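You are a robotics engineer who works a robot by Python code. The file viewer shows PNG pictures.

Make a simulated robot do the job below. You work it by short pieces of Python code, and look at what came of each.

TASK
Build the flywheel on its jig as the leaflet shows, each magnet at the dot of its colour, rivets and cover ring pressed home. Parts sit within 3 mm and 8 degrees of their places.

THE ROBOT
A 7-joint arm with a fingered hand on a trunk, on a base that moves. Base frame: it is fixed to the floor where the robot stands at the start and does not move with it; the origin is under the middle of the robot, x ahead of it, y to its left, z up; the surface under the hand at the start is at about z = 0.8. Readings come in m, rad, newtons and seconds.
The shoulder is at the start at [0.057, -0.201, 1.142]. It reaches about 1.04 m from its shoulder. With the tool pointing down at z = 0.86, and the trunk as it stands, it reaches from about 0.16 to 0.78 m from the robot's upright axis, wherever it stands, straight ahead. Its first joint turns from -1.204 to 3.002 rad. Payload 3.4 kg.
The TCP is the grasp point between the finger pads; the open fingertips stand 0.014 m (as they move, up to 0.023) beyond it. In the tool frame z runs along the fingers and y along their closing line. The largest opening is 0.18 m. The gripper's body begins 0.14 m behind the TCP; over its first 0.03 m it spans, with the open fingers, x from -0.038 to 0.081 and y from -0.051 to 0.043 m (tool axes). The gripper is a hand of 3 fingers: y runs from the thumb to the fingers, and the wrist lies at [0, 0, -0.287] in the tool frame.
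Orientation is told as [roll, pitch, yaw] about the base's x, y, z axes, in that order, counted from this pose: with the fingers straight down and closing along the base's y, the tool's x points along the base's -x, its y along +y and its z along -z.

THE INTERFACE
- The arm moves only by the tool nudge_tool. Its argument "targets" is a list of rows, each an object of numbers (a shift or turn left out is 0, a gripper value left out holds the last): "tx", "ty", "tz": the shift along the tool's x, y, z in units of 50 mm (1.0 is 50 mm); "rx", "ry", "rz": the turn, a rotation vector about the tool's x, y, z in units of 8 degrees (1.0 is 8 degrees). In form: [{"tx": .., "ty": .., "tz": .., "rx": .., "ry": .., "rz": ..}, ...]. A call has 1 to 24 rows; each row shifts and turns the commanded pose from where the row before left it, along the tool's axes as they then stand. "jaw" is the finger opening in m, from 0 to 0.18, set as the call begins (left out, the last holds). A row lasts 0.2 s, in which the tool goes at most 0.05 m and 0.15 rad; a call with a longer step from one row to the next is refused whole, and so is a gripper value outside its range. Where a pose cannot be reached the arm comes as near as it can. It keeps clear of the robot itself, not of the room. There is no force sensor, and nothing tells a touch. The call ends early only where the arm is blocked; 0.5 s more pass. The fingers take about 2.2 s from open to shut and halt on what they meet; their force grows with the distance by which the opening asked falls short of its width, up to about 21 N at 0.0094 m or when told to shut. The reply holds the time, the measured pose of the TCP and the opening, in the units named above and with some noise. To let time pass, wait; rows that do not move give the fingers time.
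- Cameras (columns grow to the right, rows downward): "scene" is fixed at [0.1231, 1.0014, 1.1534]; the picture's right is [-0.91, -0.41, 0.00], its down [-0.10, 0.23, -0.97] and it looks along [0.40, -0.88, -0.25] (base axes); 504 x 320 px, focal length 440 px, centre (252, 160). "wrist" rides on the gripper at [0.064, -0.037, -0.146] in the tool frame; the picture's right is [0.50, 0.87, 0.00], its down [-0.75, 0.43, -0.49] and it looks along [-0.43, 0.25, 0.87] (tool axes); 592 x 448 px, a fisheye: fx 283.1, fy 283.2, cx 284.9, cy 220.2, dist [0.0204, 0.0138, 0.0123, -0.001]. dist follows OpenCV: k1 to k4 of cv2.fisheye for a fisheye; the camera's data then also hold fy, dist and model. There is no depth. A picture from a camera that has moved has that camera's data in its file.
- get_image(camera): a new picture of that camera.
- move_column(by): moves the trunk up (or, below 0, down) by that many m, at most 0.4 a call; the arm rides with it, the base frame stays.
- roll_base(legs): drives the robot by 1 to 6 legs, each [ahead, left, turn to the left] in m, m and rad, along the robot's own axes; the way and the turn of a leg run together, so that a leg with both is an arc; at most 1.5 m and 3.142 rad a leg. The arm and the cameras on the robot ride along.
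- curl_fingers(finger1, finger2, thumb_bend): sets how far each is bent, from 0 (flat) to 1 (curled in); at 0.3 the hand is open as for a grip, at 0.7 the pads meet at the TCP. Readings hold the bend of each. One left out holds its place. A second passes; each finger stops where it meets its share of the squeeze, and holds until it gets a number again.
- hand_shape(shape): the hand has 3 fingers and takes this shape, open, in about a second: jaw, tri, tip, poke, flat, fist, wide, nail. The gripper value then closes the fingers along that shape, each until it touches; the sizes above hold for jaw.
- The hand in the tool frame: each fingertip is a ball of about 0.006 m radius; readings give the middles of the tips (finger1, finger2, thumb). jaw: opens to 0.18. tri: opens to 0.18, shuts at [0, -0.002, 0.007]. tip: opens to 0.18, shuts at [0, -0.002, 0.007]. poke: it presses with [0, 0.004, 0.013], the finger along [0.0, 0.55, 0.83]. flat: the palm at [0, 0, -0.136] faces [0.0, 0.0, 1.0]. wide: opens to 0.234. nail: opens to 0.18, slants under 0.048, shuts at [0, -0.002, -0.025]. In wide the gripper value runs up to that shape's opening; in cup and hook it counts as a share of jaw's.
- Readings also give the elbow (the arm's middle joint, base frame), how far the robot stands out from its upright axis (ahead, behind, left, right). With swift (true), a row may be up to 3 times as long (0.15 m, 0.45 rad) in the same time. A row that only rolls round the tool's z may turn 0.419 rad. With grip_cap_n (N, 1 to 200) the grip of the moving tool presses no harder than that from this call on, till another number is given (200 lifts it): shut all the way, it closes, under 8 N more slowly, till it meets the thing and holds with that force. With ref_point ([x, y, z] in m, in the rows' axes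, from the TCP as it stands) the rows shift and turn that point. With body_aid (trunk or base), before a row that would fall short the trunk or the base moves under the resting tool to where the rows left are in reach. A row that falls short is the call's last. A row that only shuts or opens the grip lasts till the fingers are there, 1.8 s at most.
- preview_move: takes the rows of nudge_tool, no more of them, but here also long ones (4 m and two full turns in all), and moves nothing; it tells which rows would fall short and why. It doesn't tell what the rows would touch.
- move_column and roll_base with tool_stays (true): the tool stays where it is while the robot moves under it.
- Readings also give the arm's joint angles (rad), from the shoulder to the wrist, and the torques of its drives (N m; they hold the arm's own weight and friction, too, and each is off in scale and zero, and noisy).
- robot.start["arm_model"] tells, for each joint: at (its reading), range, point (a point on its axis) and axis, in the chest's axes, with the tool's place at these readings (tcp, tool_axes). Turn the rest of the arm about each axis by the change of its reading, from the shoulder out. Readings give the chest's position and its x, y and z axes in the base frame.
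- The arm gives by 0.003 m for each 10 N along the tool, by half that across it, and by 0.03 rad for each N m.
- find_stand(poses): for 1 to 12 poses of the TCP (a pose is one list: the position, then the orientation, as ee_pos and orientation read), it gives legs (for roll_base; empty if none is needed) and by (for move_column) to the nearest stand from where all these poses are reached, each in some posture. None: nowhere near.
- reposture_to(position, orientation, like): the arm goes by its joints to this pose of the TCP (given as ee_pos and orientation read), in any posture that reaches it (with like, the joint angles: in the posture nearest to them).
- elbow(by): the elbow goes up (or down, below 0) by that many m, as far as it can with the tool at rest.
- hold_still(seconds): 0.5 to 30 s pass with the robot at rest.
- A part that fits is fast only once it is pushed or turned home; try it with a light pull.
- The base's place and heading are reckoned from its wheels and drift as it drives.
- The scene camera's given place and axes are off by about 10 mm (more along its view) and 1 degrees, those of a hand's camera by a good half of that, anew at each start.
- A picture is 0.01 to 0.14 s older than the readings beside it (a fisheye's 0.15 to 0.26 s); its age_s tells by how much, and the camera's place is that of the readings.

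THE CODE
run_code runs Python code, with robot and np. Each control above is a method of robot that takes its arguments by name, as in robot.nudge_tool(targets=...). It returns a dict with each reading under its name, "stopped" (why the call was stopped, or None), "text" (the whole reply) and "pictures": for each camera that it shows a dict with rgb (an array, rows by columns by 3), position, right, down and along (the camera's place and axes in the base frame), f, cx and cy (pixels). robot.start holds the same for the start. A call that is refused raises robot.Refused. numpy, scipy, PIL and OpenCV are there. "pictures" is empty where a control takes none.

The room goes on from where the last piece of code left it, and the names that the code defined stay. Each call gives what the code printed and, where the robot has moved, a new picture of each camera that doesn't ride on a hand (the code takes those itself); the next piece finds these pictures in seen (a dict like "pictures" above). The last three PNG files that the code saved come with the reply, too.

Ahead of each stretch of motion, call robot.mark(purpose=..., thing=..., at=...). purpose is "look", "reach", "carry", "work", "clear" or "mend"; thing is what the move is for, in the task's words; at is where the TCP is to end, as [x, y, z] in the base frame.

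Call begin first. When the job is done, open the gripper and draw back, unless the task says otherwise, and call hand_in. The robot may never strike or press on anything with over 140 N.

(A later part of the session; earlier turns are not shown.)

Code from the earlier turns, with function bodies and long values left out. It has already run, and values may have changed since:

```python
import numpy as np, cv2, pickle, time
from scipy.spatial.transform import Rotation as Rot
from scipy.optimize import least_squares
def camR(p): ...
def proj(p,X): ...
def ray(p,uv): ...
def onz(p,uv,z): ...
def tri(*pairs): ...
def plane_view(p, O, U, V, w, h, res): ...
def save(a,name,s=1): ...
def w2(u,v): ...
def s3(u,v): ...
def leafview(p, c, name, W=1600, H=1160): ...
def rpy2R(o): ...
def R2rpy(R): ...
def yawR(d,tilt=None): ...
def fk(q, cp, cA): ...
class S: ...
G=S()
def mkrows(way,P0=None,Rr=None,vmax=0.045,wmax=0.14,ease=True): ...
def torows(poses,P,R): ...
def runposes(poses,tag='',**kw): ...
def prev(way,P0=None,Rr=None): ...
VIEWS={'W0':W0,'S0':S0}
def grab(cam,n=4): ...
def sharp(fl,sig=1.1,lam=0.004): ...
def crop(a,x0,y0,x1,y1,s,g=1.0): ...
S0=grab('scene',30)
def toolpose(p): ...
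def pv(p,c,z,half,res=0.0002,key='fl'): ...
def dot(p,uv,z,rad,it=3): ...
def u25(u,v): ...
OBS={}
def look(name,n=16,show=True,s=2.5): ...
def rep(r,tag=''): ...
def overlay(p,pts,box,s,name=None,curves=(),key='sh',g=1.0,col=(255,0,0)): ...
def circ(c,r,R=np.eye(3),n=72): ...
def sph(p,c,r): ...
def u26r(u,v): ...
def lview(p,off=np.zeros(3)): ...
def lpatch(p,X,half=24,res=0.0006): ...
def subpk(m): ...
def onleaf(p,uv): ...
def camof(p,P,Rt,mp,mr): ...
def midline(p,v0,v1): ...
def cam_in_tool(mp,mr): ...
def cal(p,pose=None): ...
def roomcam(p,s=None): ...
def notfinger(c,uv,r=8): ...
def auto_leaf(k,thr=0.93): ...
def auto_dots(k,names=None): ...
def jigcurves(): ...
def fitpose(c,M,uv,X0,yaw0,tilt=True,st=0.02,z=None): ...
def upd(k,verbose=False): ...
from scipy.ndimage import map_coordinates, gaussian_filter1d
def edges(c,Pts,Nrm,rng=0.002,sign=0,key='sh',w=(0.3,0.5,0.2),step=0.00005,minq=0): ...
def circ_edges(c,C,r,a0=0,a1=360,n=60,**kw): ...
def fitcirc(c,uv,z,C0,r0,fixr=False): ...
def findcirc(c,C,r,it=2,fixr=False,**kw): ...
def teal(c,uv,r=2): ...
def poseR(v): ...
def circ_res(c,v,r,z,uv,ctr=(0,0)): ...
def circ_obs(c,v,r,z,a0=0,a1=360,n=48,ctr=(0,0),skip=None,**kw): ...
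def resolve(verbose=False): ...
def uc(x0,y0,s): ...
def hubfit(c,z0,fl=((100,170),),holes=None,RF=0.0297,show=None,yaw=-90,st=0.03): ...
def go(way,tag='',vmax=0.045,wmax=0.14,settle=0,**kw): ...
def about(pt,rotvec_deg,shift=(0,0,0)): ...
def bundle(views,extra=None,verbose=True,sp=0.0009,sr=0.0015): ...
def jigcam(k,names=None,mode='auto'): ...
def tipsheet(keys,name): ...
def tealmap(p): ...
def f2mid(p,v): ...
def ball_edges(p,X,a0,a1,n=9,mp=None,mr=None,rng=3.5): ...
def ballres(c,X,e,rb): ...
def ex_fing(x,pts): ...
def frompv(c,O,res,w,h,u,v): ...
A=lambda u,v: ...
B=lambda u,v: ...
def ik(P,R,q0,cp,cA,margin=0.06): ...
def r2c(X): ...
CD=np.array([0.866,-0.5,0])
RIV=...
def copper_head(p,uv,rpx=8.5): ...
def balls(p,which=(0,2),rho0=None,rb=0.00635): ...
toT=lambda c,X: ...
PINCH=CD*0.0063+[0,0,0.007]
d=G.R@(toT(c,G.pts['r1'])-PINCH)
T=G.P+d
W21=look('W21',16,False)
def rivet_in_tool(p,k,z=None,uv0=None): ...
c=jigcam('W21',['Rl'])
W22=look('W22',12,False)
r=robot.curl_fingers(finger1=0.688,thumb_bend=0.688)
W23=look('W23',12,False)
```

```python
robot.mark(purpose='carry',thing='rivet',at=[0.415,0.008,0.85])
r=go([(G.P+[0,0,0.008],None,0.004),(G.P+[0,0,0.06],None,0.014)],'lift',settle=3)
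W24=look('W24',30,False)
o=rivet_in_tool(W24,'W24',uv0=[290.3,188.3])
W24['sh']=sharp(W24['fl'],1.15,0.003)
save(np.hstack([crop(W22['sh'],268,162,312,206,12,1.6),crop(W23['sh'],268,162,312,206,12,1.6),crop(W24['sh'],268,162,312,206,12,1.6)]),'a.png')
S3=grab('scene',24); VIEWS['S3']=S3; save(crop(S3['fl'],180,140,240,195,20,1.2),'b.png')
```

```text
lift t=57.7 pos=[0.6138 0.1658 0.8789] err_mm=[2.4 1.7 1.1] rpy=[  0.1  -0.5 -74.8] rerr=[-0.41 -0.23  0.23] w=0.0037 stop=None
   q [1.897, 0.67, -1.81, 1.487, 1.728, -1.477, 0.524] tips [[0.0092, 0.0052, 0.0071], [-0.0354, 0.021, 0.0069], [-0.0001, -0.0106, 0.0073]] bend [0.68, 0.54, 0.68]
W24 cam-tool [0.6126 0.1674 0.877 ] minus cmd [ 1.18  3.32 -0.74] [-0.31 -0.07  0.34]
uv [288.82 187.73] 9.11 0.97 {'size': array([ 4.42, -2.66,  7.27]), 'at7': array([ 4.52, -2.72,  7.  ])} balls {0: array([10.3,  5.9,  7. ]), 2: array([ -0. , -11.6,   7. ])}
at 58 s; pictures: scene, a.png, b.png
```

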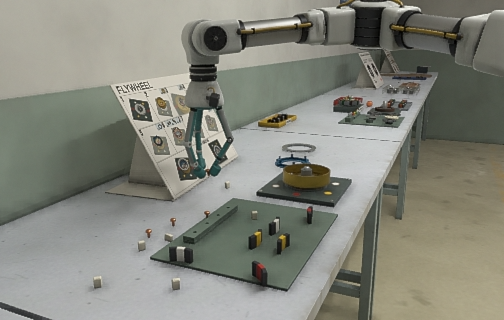

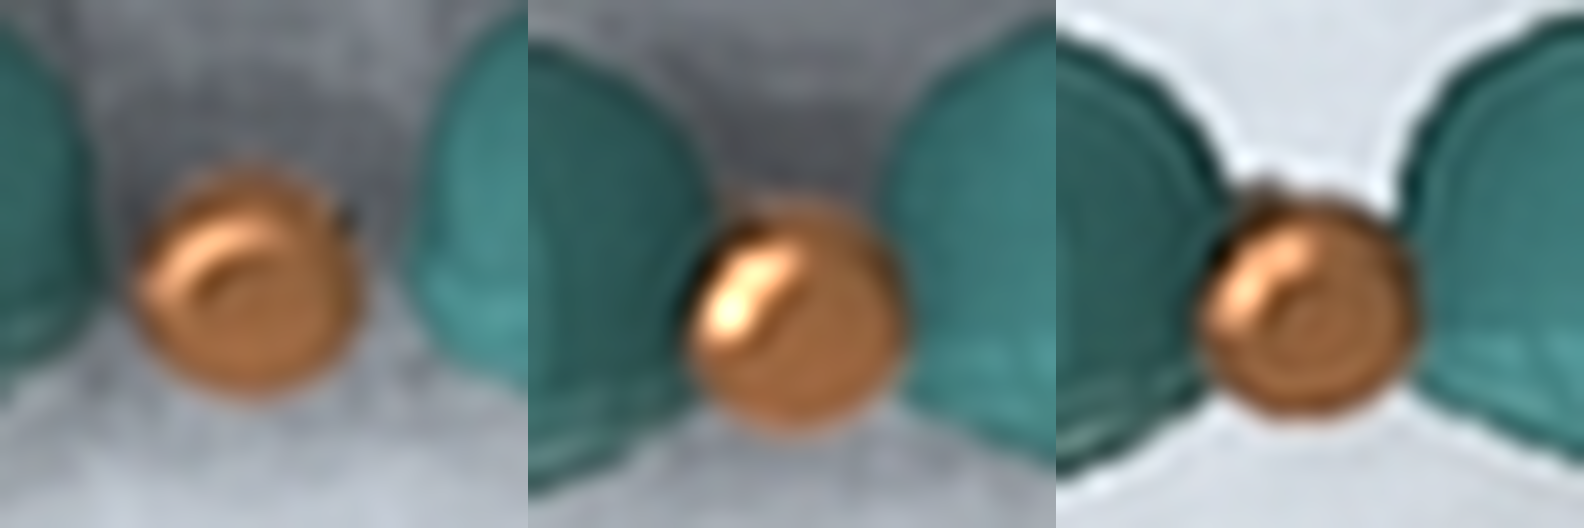

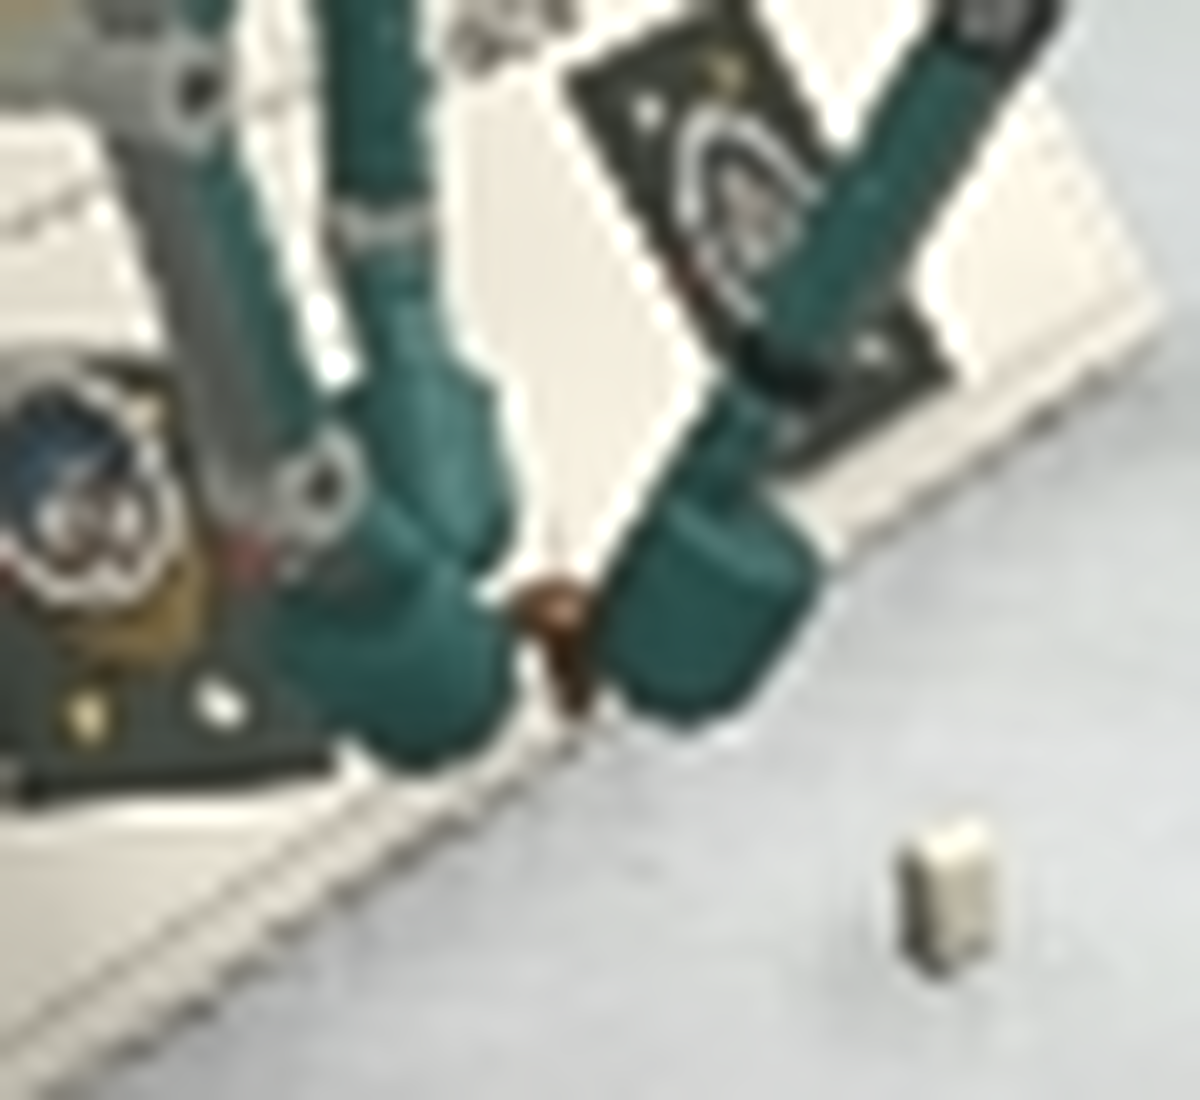

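```python
# scene camera pose in the room frame
def sdot(uv):
    q=S0; return dot(q,uv,G.jig[2],0.0088)[0]
SO={n:sdot(s3(*uv)) for n,uv in dict(Rl=(888,583),Yn=(984,579),Wn=(1007,551),Wf=(828,557)).items()}
U6=uc(80,170,6)
SO.update(rk0=U6(688,372),rk1=U6(761,319),rk3=U6(889,225),r1=U6(769,160),r3=U6(559,298),r4=U6(412,366))
PT=dict(G.pts); PT['r4']=RIV['r4']+[0.0005,0.0005,0.0004]
def scam(d):
    q=dict(S0); Rc=Rot.from_rotvec(d[3:]).as_matrix()@camR(S0); q['position']=S0['position']+d[:3]; q['right'],q['down'],q['along']=Rc.T; return q
s=least_squares(lambda d:np.r_[np.ravel([proj(scam(d),PT[n])-uv for n,uv in SO.items()])/0.25,d[:3]/0.012,d[3:]/0.02],np.zeros(6),x_scale=0.001,loss='soft_l1')
SD=s.x; SC=scam(SD); print(np.round(SD[:3]*1e3,1),np.degrees(SD[3:]).round(2),{n:np.round(proj(SC,PT[n])-uv,2) for n,uv in SO.items()})
def scal(p): return dict(p,position=SC['position'],right=SC['right'],down=SC['down'],along=SC['along'])
def rivprofile(par):
    rh,hh,rs,L,lt,rt=par   # head radius/height, shank radius/length, taper length, tip radius; z=0 at the head's middle
    return np.array([(rh*0.55,hh/2),(rh*0.85,hh*0.28),(rh,-hh*0.1),(rh,-hh/2)]),np.array([(rs,-hh/2),(rs,-hh/2-L+lt),(rt,-hh/2-L)])
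def rivmask(c,X,axis,par,box,s=6,parts=(0,1)):
    x0,y0,x1,y1=box; m=np.zeros(((y1-y0)*s,(x1-x0)*s),np.uint8); a=np.asarray(axis,float); a/=np.linalg.norm(a)
    e1=np.cross(a,[1,0.1,0]); e1/=np.linalg.norm(e1); e2=np.cross(a,e1); t=np.linspace(0,2*np.pi,32,endpoint=False); D=np.cos(t)[:,None]*e1+np.sin(t)[:,None]*e2; hulls=[]
    for i,pr in enumerate(rivprofile(par)):
        if i not in parts: continue
        Y=np.vstack([X+a*z+D*r for r,z in pr]); uv=((proj(c,Y)-[x0,y0]+.5)*s-.5).astype(np.float32); h=cv2.convexHull(uv)[:,0]
        cv2.fillConvexPoly(m,np.round(h*16).astype(np.int32),255,cv2.LINE_AA,4); hulls.append(h)
    return m,hulls
def rivshow(c,X,axis,par,half=14,s=18,key='sh',g=1.4):
    uv=np.round(proj(c,X-np.array(axis)*0.004)).astype(int); box=(uv[0]-half,uv[1]-half,uv[0]+half,uv[1]+half)
    im=np.ascontiguousarray(crop(c[key],*box,s,g)); m,h=rivmask(c,X,axis,par,box,s)
    for q in h: cv2.polylines(im,[np.round(q*16).astype(np.int32)],True,(0,255,0),1,cv2.LINE_AA,4)
    return im
par=np.array([0.0053,0.0045,0.0025,0.0115,0.003,0.0012])
for k in('W18','W19'): G.cams[k]['sh']=sharp(VIEWS[k]['fl'],1.15,0.003)
ims=[rivshow(G.cams[k],PT[n],[0,0,1],par) for k,n in(('W18','r1'),('W19','r1'),('W19','r4'))]
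ims2=[rivshow(SC,PT[n],[0,0,1],par,half=9,s=28,key='fl',g=1.2) for n in('r1','r3','r4')]
save(np.vstack([np.hstack(ims),np.hstack(ims2)]),'a.png')
```

```text
[-7.8  8.5 11.2] [0.9  0.27 0.  ] {'Rl': array([-0.06,  0.09]), 'Yn': array([-0.06,  0.11]), 'Wn': array([ 0.15, -0.02]), 'Wf': array([ 0.01, -0.05]), 'rk0': array([ 0.21, -0.22]), 'rk1': array([ 0.03, -0.11]), 'rk3': array([-0.13, -0.09]), 'r1': array([ 0.06, -0.08]), 'r3': array([-0.19,  0.19]), 'r4': array([-0.01,  0.2 ])}
at 58 s; pictures: a.png
```

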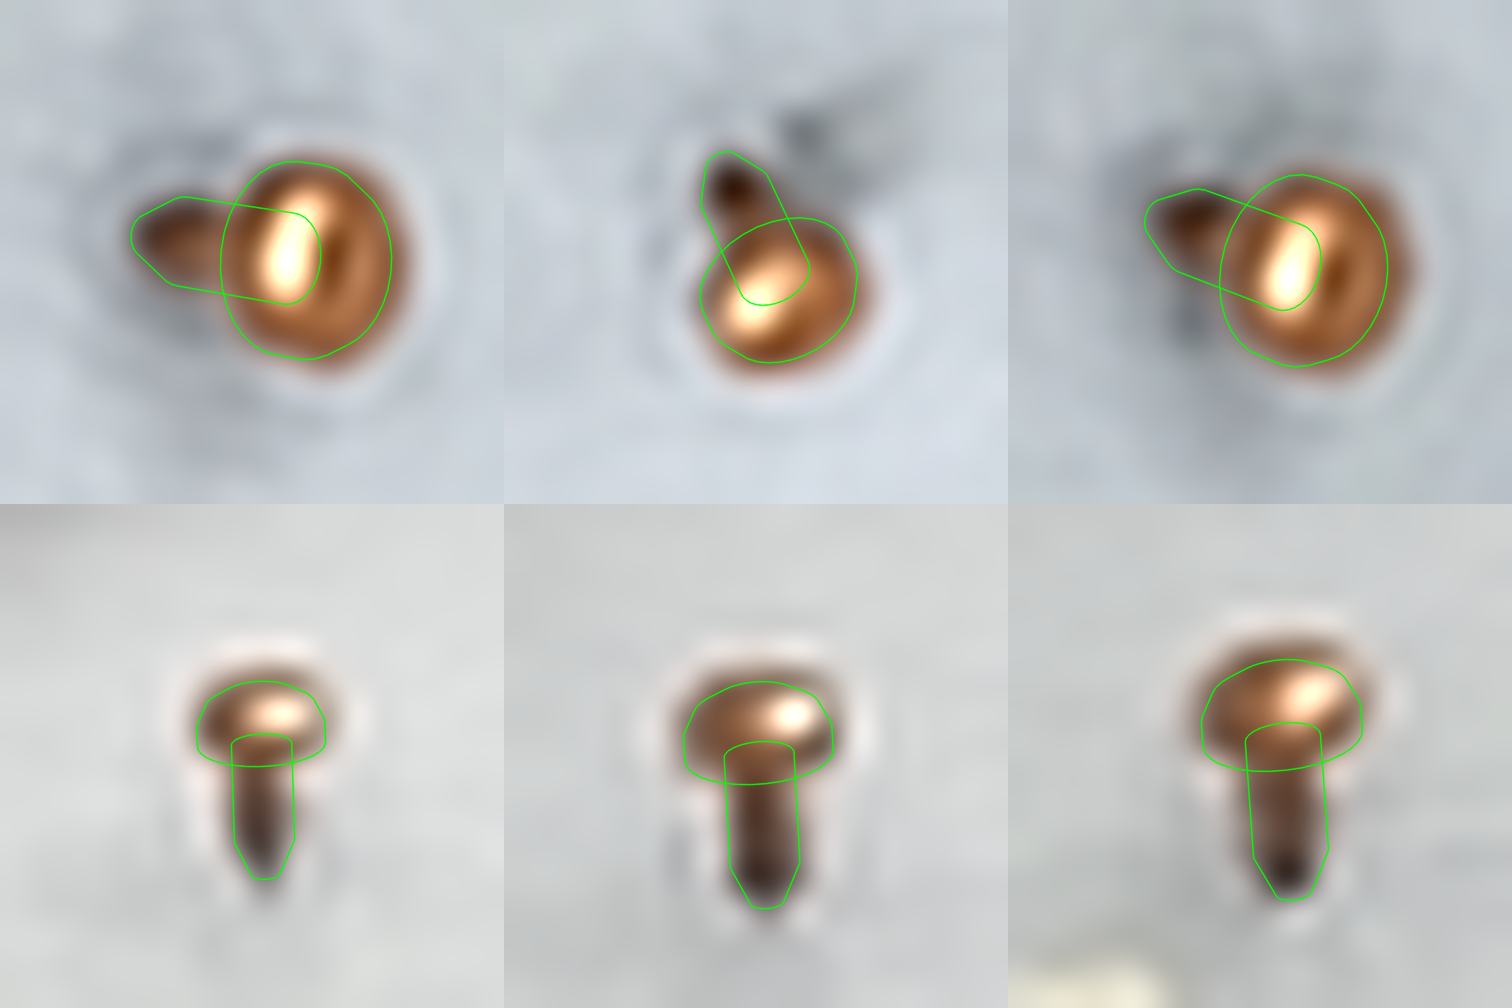

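```python
def rivprofile(par):
    rh,hh,rs,L,lt,rt=par
    return np.array([(rh*0.7,hh/2),(rh*0.92,hh*0.33),(rh,hh*0.1),(rh,-hh*0.4),(rh*0.93,-hh/2)]),np.array([(rs,-hh/2),(rs,-hh/2-L+lt),(rt,-hh/2-L)])
par=np.array([0.0054,0.0048,0.0025,0.0113,0.003,0.0012])
LAT=np.array([0.5,0.866,0])  # picture right in the tool frame
def raxis(tl,tc):
    """rivet's up axis in the tool frame; the tip is displaced toward picture right by tl deg and toward the camera by tc deg"""
    d=np.array([0,0,1.])+np.tan(np.radians(tl))*LAT+np.tan(np.radians(tc))*CD; return -d/np.linalg.norm(d)
def toolcam(p): return camof(p,np.zeros(3),np.eye(3),G.mp,G.mr)
ct=toolcam(W24); uvh=copper_head(W24,[288.8,187.7],9.1)[0]; d=ray(ct,uvh); Xh=ct['position']+d*(0.0063-ct['position'][2])/d[2]
for n in('Rl','Wf','Yf'):
    OBS['W24',n]=dot(roomcam(W24),proj(roomcam(W24),G.pts[n]),G.jig[2],0.0088)[0]
OBS['W24','rk3']=dot(roomcam(W24),proj(roomcam(W24),G.pts['rk3']),0.8166,0.003)[0]
c=jigcam('W24',['Rl']); Pt,Rt=c['tool']
top=[];bot=[]
for tl,tc in((-9,0),(-9,4),(-7,7)):
    ax=raxis(tl,tc); top.append(rivshow(ct,Xh,ax,par,half=18,s=14,g=1.6)); bot.append(rivshow(scal(S3),Pt+Rt@Xh,Rt@ax,par,half=9,s=28,key='fl',g=1.3))
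save(np.vstack([np.hstack(top),np.hstack(bot)]),'a.png')
```

```text
W24 ['Rl', 'Wf', 'Yf', 'rk3', 'L6', 'L10'] d [ 1.6 -0.9  1. ] [ 0.02 -0.09 -0.08] res 0.38 tool-cmd [-0.1  6.3  0.3]
at 58 s; pictures: a.png
```

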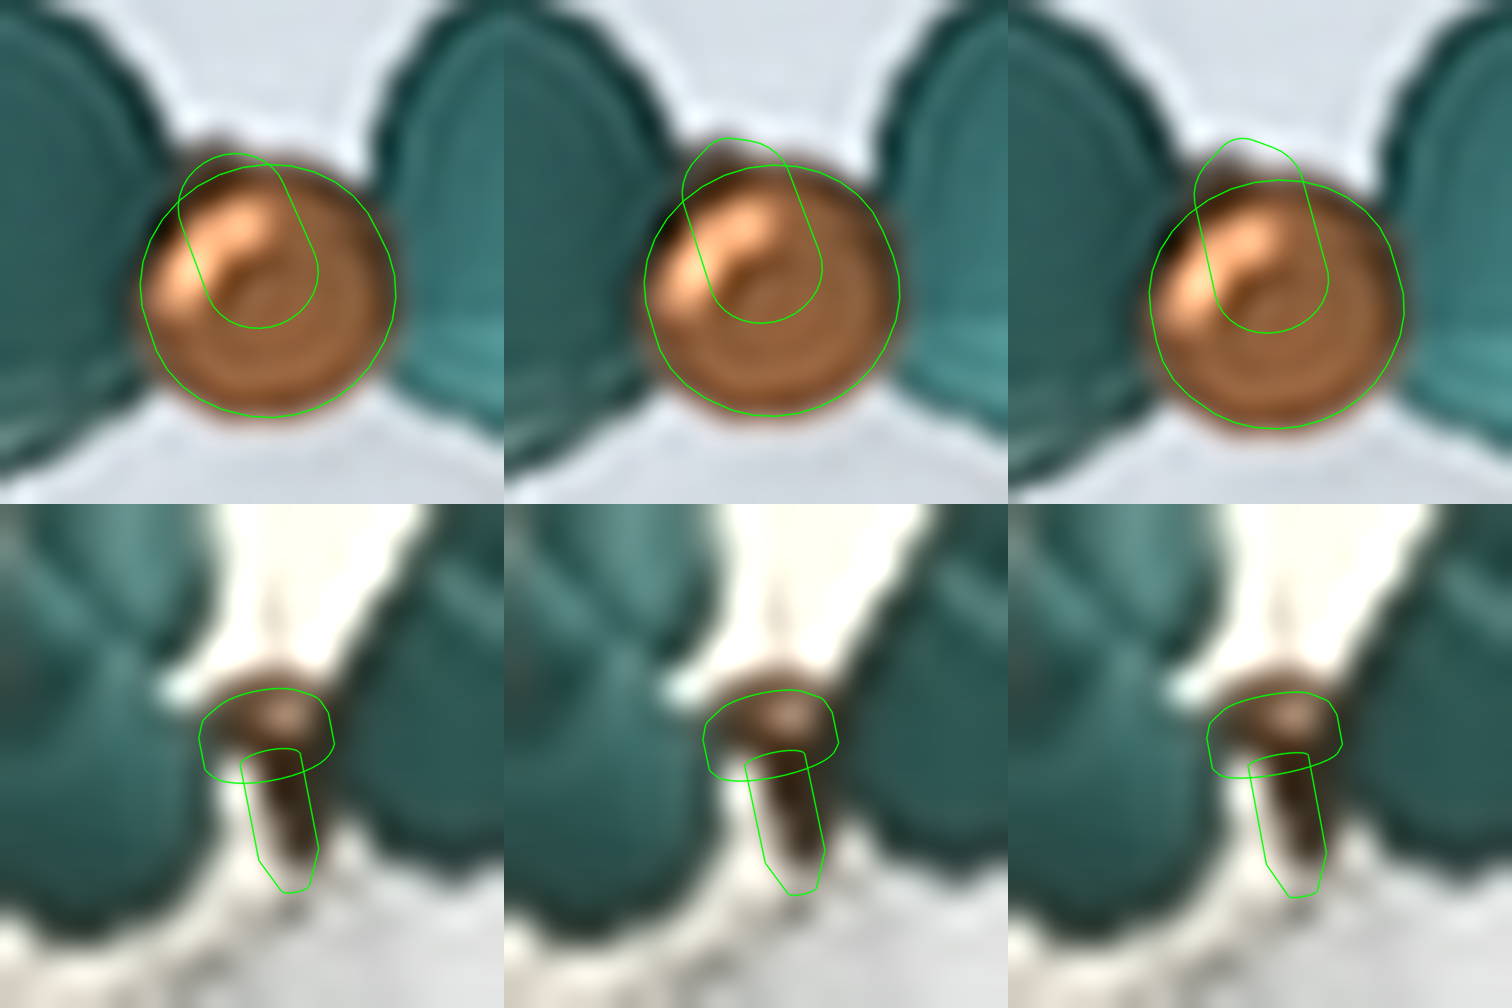

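```python
FANG=np.radians([30,150,270])
def padpts(i,rho,phi,pp,z=0.007):
    Wp,nf,nb,at,ab,rr,tp=pp
    u=np.array([np.cos(FANG[i]),np.sin(FANG[i]),0]); w=np.array([-u[1],u[0],0]); ez=np.array([0,0,1.])
    a=-u*np.sin(phi)+ez*np.cos(phi); n=-u*np.cos(phi)-ez*np.sin(phi); B=u*rho+ez*z
    t=np.linspace(0,2*np.pi,28,endpoint=False); P=[]
    secs=[(at,0.001,0),(at+0.001,0,0)]+[(ab-rr+rr*np.sin(q),rr*(1-np.cos(q)),1) for q in np.radians([0,22,45,68,90])]
    for aa,sh,k in secs:
        nb2=nb+tp*k; cn=(nf+nb2)/2; rn=(nf-nb2)/2-sh
        P.append(B+a*aa+(cn+rn*np.cos(t))[:,None]*n+((Wp-sh)*np.sin(t))[:,None]*w)
    P.append(B+SPH*0.0061)
    return np.vstack(P),B,a
_i=np.arange(90)+.5; _z=1-2*_i/90; SPH=np.stack([np.sqrt(1-_z**2)*np.cos(_i*2.39996),np.sqrt(1-_z**2)*np.sin(_i*2.39996),_z],1)
def phiof(i,rho,ph): return np.radians((ph[0]+ph[1]*(rho-0.026)*1e3) if i<2 else (ph[2]+ph[3]*(rho-0.026)*1e3))
def hull2(c,Y):
    uv=proj(c,Y); idx=cv2.convexHull(uv.astype(np.float32),returnPoints=False)[:,0]; return uv[idx]
PP=np.array([0.0114,0.005,-0.0165,-0.020,0.004,0.004,0.0]); PH=np.array([40,-0.6,28,-0.45])
for k,kk in(('S1','W18'),('S2','W19'),('S3','W24')):
    cw=G.cams[kk]; ct=toolcam(W24); Rt=camR(cw)@camR(ct).T; VIEWS[k]['tool']=(cw['position']-Rt@ct['position'],Rt)
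RHO={'S1':[0.0265]*3,'S2':[0.0265]*3,'S3':[0.0115,0.0413,0.0112],'W18':[0.0265]*3,'W24':[0.0115,0.0413,0.0112],'W21':[0.0203,0.0413,0.020],'W11':[0.0415]*3,'W12':[0.0316]*3}
def padcam(k):
    p=VIEWS[k]
    if k[0]=='W': return toolcam(p)
    P,Rt=p['tool']; q=scal(p); Rc=Rt.T@camR(q); return dict(q,position=Rt.T@(q['position']-P),right=Rc[:,0],down=Rc[:,1],along=Rc[:,2])
def padshow(k,box,s,off=(0,0),g=1.4):
    c=padcam(k); im=np.ascontiguousarray(crop(c['sh' if k[0]=='W' else 'fl'],*box,s,g))
    for i in range(3):
        h=hull2(c,padpts(i,RHO[k][i],phiof(i,RHO[k][i],PH),PP)[0])+off
        cv2.polylines(im,[np.round(((h-box[:2]+.5)*s-.5)*16).astype(np.int32)],True,(255,0,0),1,cv2.LINE_AA,4)
    return im
save(np.vstack([padshow('S2',(238,165,298,200),24),padshow('S3',(180,153,240,183),24)]),'a.png')
save(np.vstack([padshow('W18',(200,140,380,275),7),padshow('W24',(200,150,380,290),7)]),'b.png')
```

```text
at 58 s; pictures: a.png, b.png
```

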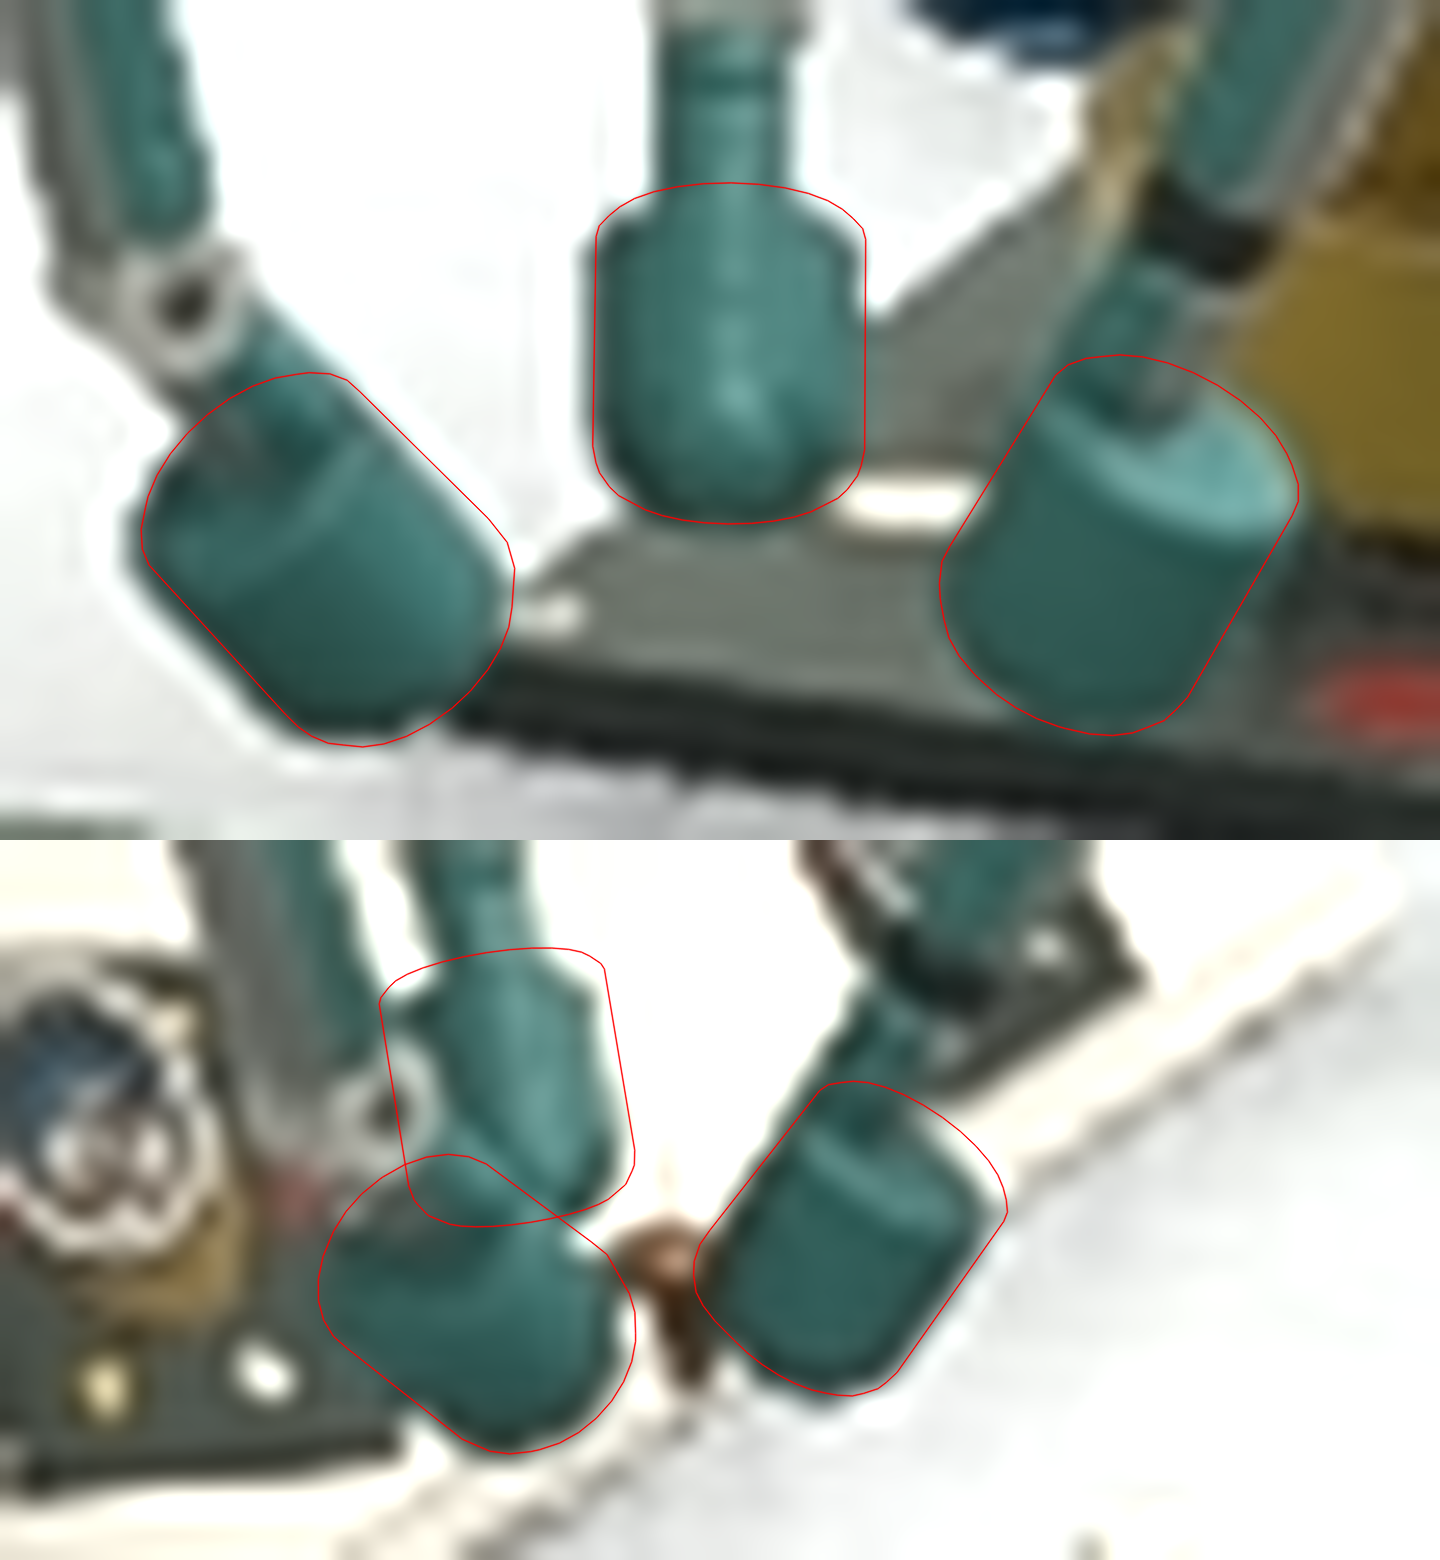

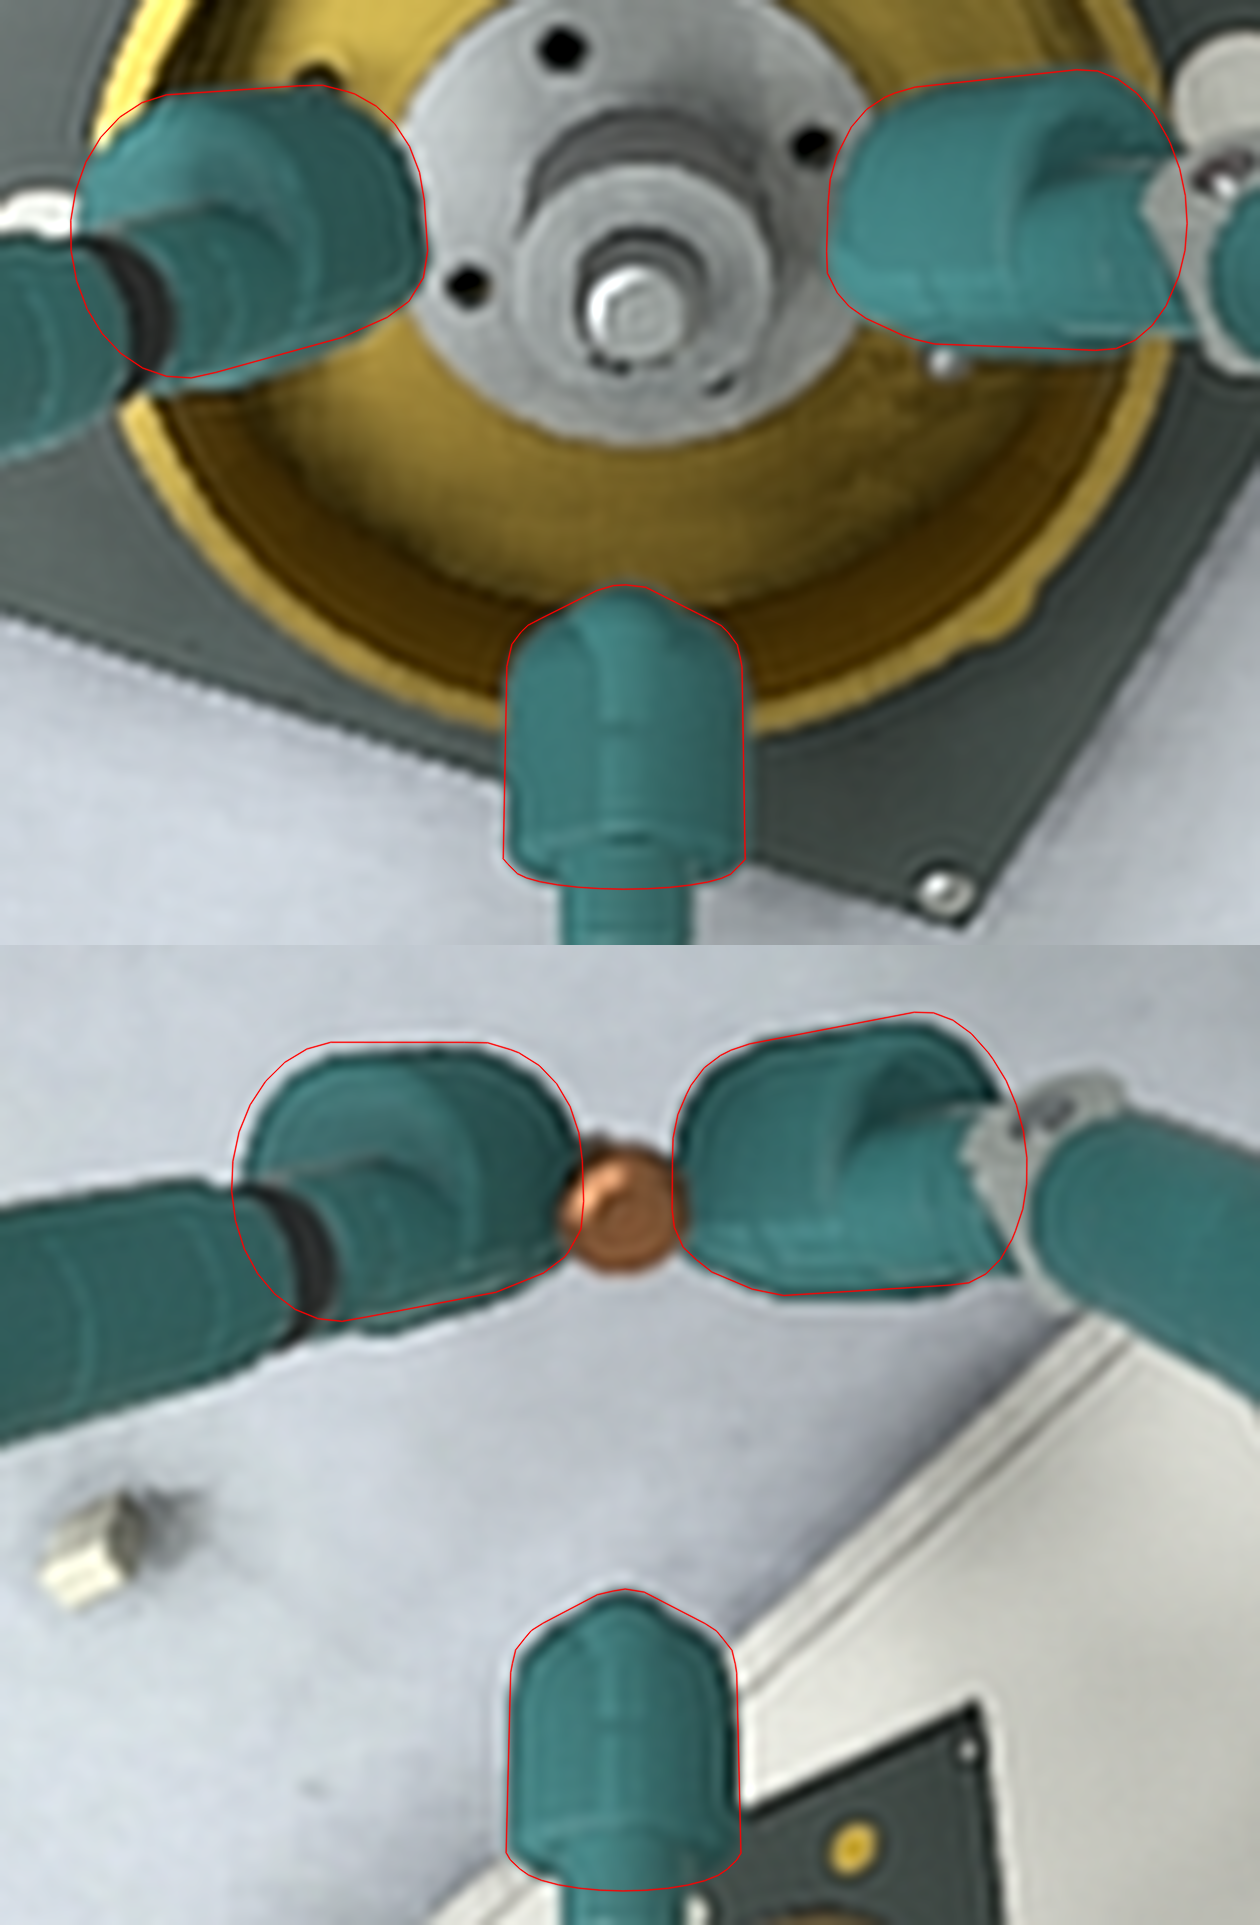

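```python
def pad_edges(k,i,off=np.zeros(2),rng=2.5,step=2.0):
    c=padcam(k); Y,B,a=padpts(i,RHO[k][i],phiof(i,RHO[k][i],PH),PP); h=hull2(c,Y)+off; ctr=h.mean(0)
    h=np.vstack([h,h[:1]]); seg=np.linalg.norm(np.diff(h,axis=0),axis=1); cs=np.r_[0,np.cumsum(seg)]; out=[]
    img=c['fl']; tl=((img[...,1]+img[...,2])/2-img[...,0])/(img.mean(-1)+25)
    for s0 in np.arange(0,cs[-1],step):
        f=lambda s:np.array([np.interp(s%cs[-1],cs,h[:,0]),np.interp(s%cs[-1],cs,h[:,1])])
        p=f(s0); t=f(s0+1)-f(s0-1); n=np.array([t[1],-t[0]])/np.linalg.norm(t); n*=np.sign(n@(p-ctr))
        s=np.arange(-rng-1.5,rng+1.5,0.1); q=p+s[:,None]*n; T=map_coordinates(tl,[q[:,1],q[:,0]],order=1)
        v=np.stack([map_coordinates(img[...,j],[q[:,1],q[:,0]],order=3) for j in range(3)],1)
        if T[:8].mean()<0.25 or T[-8:].mean()>0.12 or v[-8:].mean()-v[:8].mean()<25: continue
        g=np.gradient(gaussian_filter1d(v.mean(1),3)); g[:15]=0; g[-15:]=0; j=np.argmax(g)
        if 16<j<len(s)-17: out.append(q[j])
    return np.array(out).reshape(-1,2)
def polydist(h,e):
    a=h; b=np.roll(h,-1,0); d=b-a; n=np.stack([d[:,1],-d[:,0]],1); L=np.linalg.norm(n,axis=1); ok=L>1e-6; n=n[ok]/L[ok,None]; a=a[ok]
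    n*=np.sign(((a-h.mean(0))*n).sum(1))[:,None]; return ((e[:,None,:]-a[None])*n[None]).sum(-1).max(1)
KS=['W18','W24','W21','W11','W12','S1','S2','S3']; OFF={k:np.zeros(2) for k in KS}
for it in range(2):
    E={(k,i):pad_edges(k,i,OFF[k],rng=2.5 if k[0]=='W' else 1.3,step=2 if k[0]=='W' else 1) for k in KS for i in range(3)}; PC={k:padcam(k) for k in KS}
    keys=[q for q in E if len(E[q])>3]
    def f(x):
        pp=x[:7]; ph=x[7:11]*1e3; o=[]
        for j,(k,i) in enumerate(keys):
            off=x[11+2*(int(k[1])-1):13+2*(int(k[1])-1)]*1e3 if k[0]=='S' else 0; rho=RHO[k][i]+x[17+j]
            o.append(polydist(hull2(PC[k],padpts(i,rho,phiof(i,rho,ph),pp)[0])+off,E[k,i])/(0.5 if k[0]=='W' else 0.25))
        return np.concatenate(o+[x[17:]/0.0006,x[11:17]/0.0006,[x[6]/0.001]])
    s=least_squares(f,np.r_[PP,PH/1e3,np.ravel([OFF[k] for k in('S1','S2','S3')])/1e3,np.zeros(len(keys))],x_scale=0.001,loss='soft_l1',diff_step=None,max_nfev=20)
    PP=s.x[:7]; PH=s.x[7:11]*1e3
    for j,k in enumerate(('S1','S2','S3')): OFF[k]=s.x[11+2*j:13+2*j]*1e3
    print(np.round(PP*1e3,2),np.round(PH,2),{k:np.round(OFF[k],2) for k in('S1','S2','S3')},s.cost,len(s.fun))
for i,rho in((0,0.006),(0,0.0115),(2,0.0115),(1,0.0413),(1,0.096),(2,0.096)):
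    Y=padpts(i,rho,phiof(i,rho,PH),PP)[0]; print(i,rho,np.round(np.degrees(phiof(i,rho,PH)),1),np.round(Y[np.argmax(Y[:,2])]*1e3,1))
save(np.vstack([padshow('S2',(238,165,298,200),24,OFF['S2']),padshow('S3',(180,153,240,183),24,OFF['S3'])]),'a.png')
```

```text
[ 11.53   6.08 -16.57 -19.91   5.19   8.49  -0.3 ] [40.83 -0.46 26.53 -0.38] {'S1': array([-0.23, -0.08]), 'S2': array([-0.34,  0.35]), 'S3': array([-0.38,  0.75])} 152.09446817411123 874
[ 11.53   6.05 -16.76 -19.77   5.26   8.57  -0.19] [40.6  -0.46 25.84 -0.39] {'S1': array([-0.21, -0.13]), 'S2': array([-0.32,  0.33]), 'S3': array([-0.38,  0.71])} 148.44730434955102 883
0 0.006 49.8 [11.4  6.6 19.8]
0 0.0115 47.3 [16.7  9.6 19.5]
2 0.0115 31.4 [ -0. -19.  17.]
1 0.0413 33.6 [-44.9  25.9  17.3]
1 0.096 8.4 [-89.6  51.8  13.4]
2 0.096 -1.2 [  0.3 -95.2  13. ]
at 58 s; pictures: a.png
```

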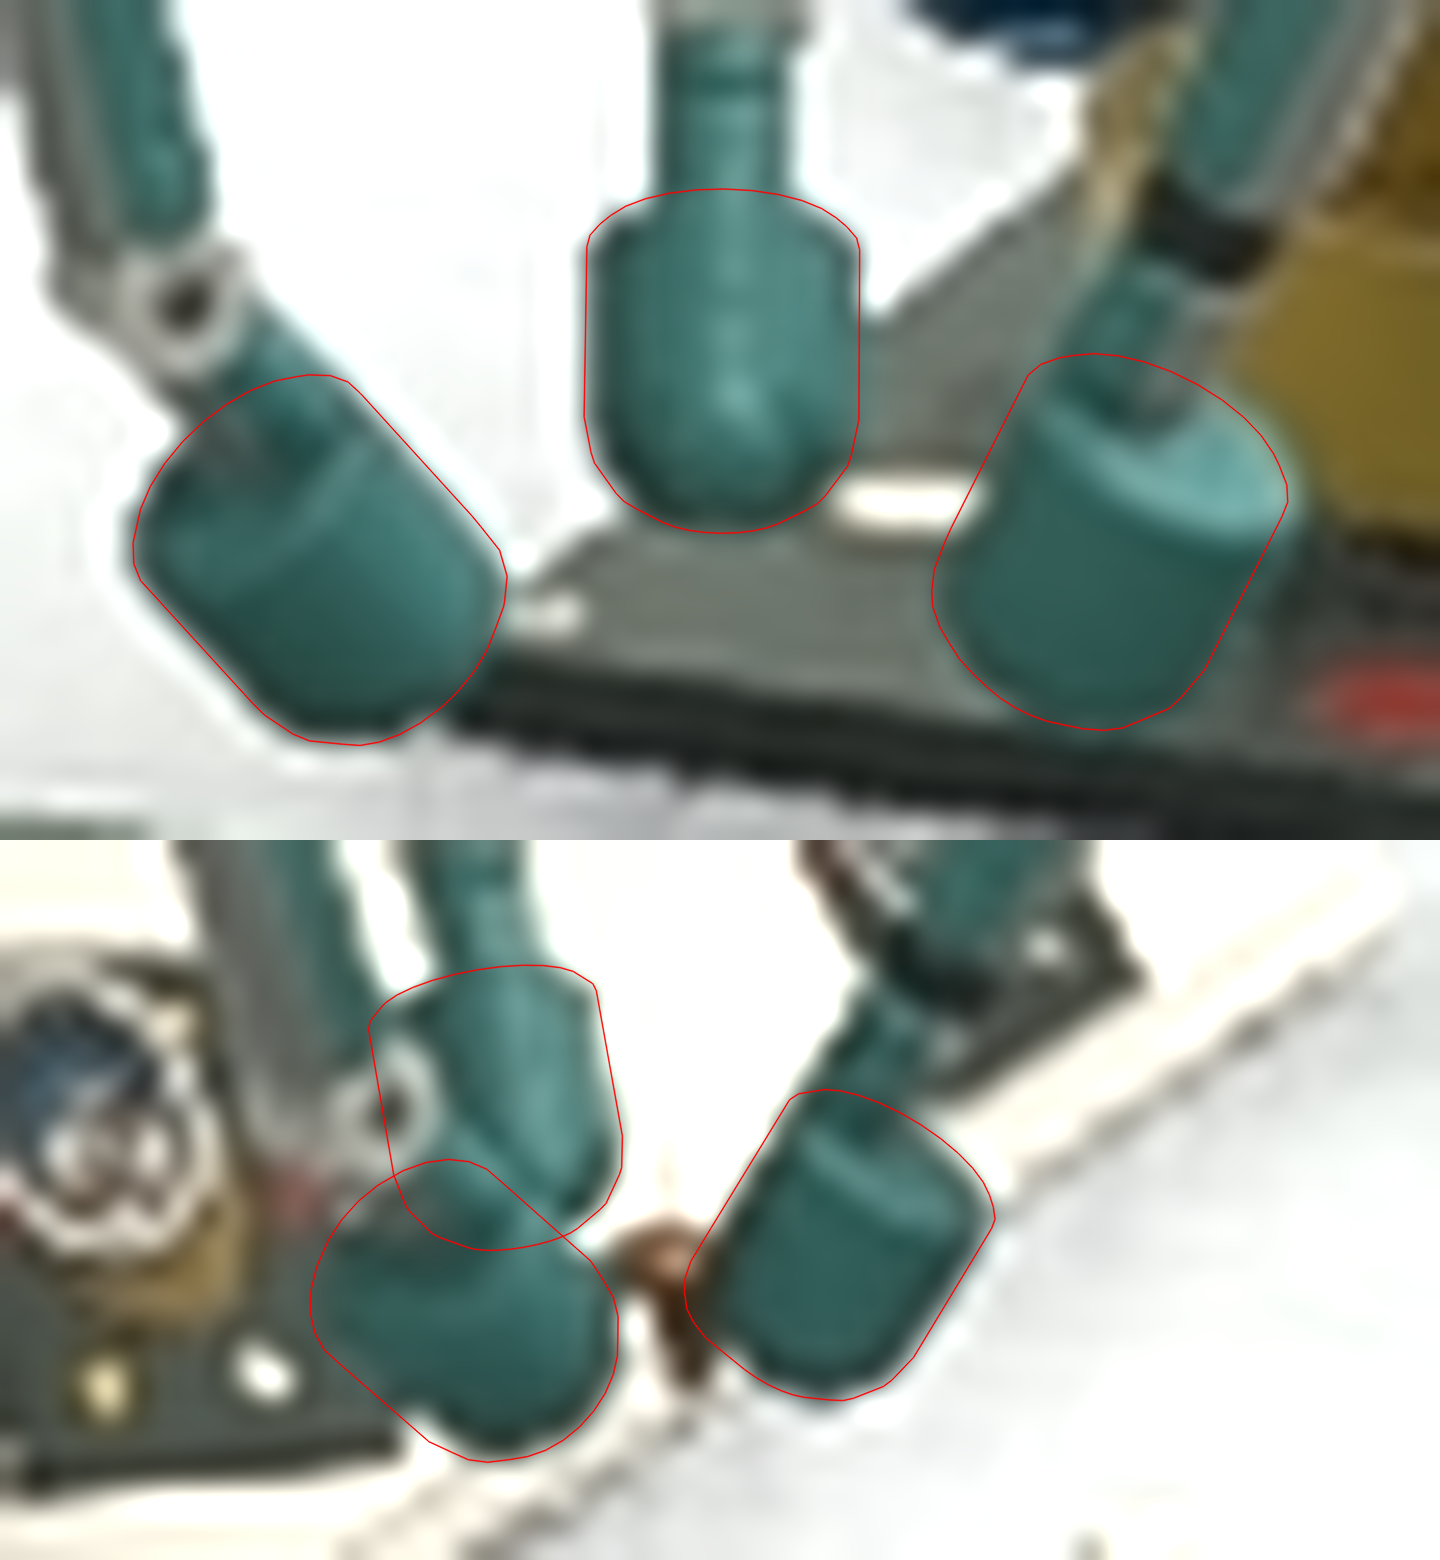

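```python
from scipy.spatial import ConvexHull
def densepad(i,rho,pp=None,n=6000,seed=0):
    Y=padpts(i,rho,phiof(i,rho,PH),PP if pp is None else pp)[0]; h=ConvexHull(Y); T=Y[h.simplices]
    ar=np.linalg.norm(np.cross(T[:,1]-T[:,0],T[:,2]-T[:,0]),axis=1); rs=np.random.RandomState(seed); j=rs.choice(len(T),n,p=ar/ar.sum()); w=rs.dirichlet([1,1,1],n)
    return np.vstack([(T[j]*w[...,None]).sum(1),Y[h.vertices]])
PPS=PP.copy(); PPS[4]=0.0045; PPS[5]=0.0005
ZF=0.018; ZC=0.014
def height(XY,m=0.0007,rivets=()):
    r=np.hypot(XY[:,0],XY[:,1]); h=np.zeros(len(r))
    h[r<0.059+m]=0.039; h[r<0.0552-m]=ZC; h[r<0.0297+m]=ZF; h[r<0.0139+m]=0.041; h[r<0.007+m]=0.048
    for s in(-1,1):
        d=np.hypot(XY[:,0]-s*0.0397,XY[:,1]); k=d<0.0025+m; h[k]=np.maximum(h[k],0.0245-np.clip(d[k]-m-0.001,0,1)*1.5)
    for a in rivets:
        k=np.hypot(XY[:,0]-0.0217*np.cos(np.radians(a)),XY[:,1]-0.0217*np.sin(np.radians(a)))<0.0055+m; h[k]=np.maximum(h[k],ZF+0.005)
    return h
def handR(psi,beta=0,alpha=0):
    """beta>0 lifts finger 1's side; alpha>0 lifts the camera's side"""
    return yawR(psi)@Rot.from_rotvec(np.radians(beta)*(-CD)+np.radians(alpha)*LAT).as_matrix()
def depth(theta,psi,beta,alpha,tip,pads,rivets=()):
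    R=handR(psi,beta,alpha); H=0.0217*np.array([np.cos(np.radians(theta)),np.sin(np.radians(theta)),0])+[0,0,ZF]; out=[]
    for Y in pads:
        X=H+(Y-tip)@R.T; out.append((X[:,2]-height(X,rivets=rivets)).min())
    return np.array(out)
print(handR(0,10)@LAT,handR(0,0,10)@CD)
ax=raxis(-10.5,2); tip=Xh-ax*0.0137; print(tip*1e3)
for nm,pp in(('round',PP),('sharp',PPS)):
    pads=[densepad(0,0.0115,pp),densepad(2,0.0115,pp),densepad(1,0.0413,pp)]
    for dl in(-35,-30,-25,-20,-10,0,20,30,40):
        print(nm,dl,[np.round(depth(135,-75+dl,b,0,tip,pads)*1e3,1).tolist() for b in(4,7,10)])
```

```text
[-0.49240421  0.85284409  0.17364058] [-0.85284409 -0.49240421  0.17364058]
[ 3.93426235 -5.26230096 19.76266876]
round -35 [[-18.2, 3.4, -2.9], [-17.4, 2.8, -3.5], [-16.6, 2.3, -4.1]]
round -30 [[-16.7, 3.0, 5.8], [-15.9, 2.4, 6.1], [-15.3, 1.8, -2.0]]
round -25 [[-14.5, 2.7, 5.1], [-14.3, 2.0, 5.3], [-13.9, 1.3, 5.4]]
round -20 [[-12.0, 2.3, 4.6], [-11.6, 1.6, 4.7], [-11.4, 0.8, 4.8]]
round -10 [[1.6, 1.8, 3.8], [2.6, 1.0, 3.9], [3.6, 0.3, 3.9]]
round 0 [[2.0, 1.8, 3.6], [2.9, 0.9, 3.6], [3.8, -0.0, 3.6]]
round 20 [[3.6, -15.3, -2.4], [4.3, -15.7, -1.9], [5.0, -16.1, -1.3]]
round 30 [[4.9, -17.9, -3.8], [5.4, -18.6, -3.8], [6.0, -19.4, -3.8]]
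round 40 [[-6.2, -19.6, -6.4], [-3.8, -20.5, -6.0], [6.8, -21.3, -5.3]]
sharp -35 [[-20.2, 3.0, -2.9], [-19.6, 2.1, -3.2], [-19.1, 1.2, -4.0]]
sharp -30 [[-18.7, 2.8, 4.0], [-17.7, 2.1, 4.0], [-16.9, 1.2, -2.0]]
sharp -25 [[-16.9, 2.3, 4.0], [-16.3, 1.5, 4.0], [-15.4, 0.7, 4.0]]
sharp -20 [[-15.5, 1.7, 4.0], [-14.8, 0.7, 4.0], [-14.2, -0.1, 4.0]]
sharp -10 [[-11.6, 0.3, 3.7], [-11.6, -0.7, 3.8], [-11.3, -1.8, 3.7]]
sharp 0 [[-0.4, -12.7, 3.4], [0.8, -1.5, 3.4], [1.9, -2.6, 3.3]]
sharp 20 [[2.8, -18.1, -5.0], [3.9, -18.9, -4.5], [4.9, -19.8, -4.1]]
sharp 30 [[2.8, -20.3, -6.5], [3.9, -21.2, -6.5], [4.9, -22.2, -6.5]]
sharp 40 [[-6.3, -24.4, -6.4], [-3.8, -25.1, -5.6], [4.9, -25.9, -5.2]]
at 58 s; pictures: none, as the robot has not moved
```

```python
for nm,pp in(('round',PP),('sharp',PPS)):
    pads=[densepad(0,0.0115,pp),densepad(2,0.0115,pp),densepad(1,0.0413,pp)]
    for dl in(-15,-10,-5,0,5,10,15):
        print(nm,dl,[np.round(depth(225,15+dl,b,0,tip,pads)*1e3,1).tolist() for b in(4,6,8,10)])
```

```text
round -15 [[1.6, 2.0, 4.1], [2.3, 1.5, 4.2], [3.0, 1.0, 4.2], [3.6, 0.5, 4.3]]
round -10 [[0.9, 1.8, 3.8], [1.9, 1.3, 3.9], [3.0, 0.8, 3.9], [3.6, 0.3, 3.9]]
round -5 [[0.0, 1.8, 3.7], [1.2, 1.3, 3.7], [2.4, 0.7, 3.7], [3.7, 0.2, 3.7]]
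round 0 [[-0.2, 1.8, 3.6], [0.8, 1.2, 3.6], [2.1, 0.6, 3.6], [3.4, -0.0, 3.6]]
round 5 [[-0.3, 1.7, 3.7], [1.0, 1.1, 3.7], [2.3, 0.5, 3.7], [3.6, -0.1, 3.6]]
round 10 [[0.2, 1.7, 3.9], [1.4, 1.1, 3.9], [2.6, 0.5, 3.8], [4.0, -0.1, 3.8]]
round 15 [[1.0, -13.2, 4.2], [2.2, -13.2, 4.2], [3.5, -12.5, 4.1], [4.6, -11.7, 4.0]]
sharp -15 [[-13.6, 1.0, 4.0], [-13.3, 0.4, 4.0], [-13.0, -0.3, 4.0], [-12.8, -0.9, 4.0]]
sharp -10 [[-11.6, 0.3, 3.7], [-11.1, -0.3, 3.8], [-11.4, -1.0, 3.8], [-11.3, -1.8, 3.7]]
sharp -5 [[-0.9, -0.2, 3.6], [-0.2, -0.8, 3.6], [-9.2, -1.5, 3.5], [-9.4, -2.2, 3.4]]
sharp 0 [[-0.4, -12.7, 3.4], [0.4, -1.2, 3.5], [1.1, -1.9, 3.4], [1.9, -2.6, 3.3]]
sharp 5 [[-0.1, -14.2, 3.6], [1.1, -14.6, 3.5], [1.9, -14.7, 3.4], [2.5, -14.9, 3.2]]
sharp 10 [[0.3, -15.8, 3.6], [1.5, -15.9, 3.5], [2.8, -16.3, 3.4], [3.4, -16.7, 3.2]]
sharp 15 [[1.1, -17.1, 4.0], [2.3, -17.4, 3.8], [3.6, -17.8, 3.6], [4.2, -18.1, 3.4]]
at 58 s; pictures: none, as the robot has not moved
```

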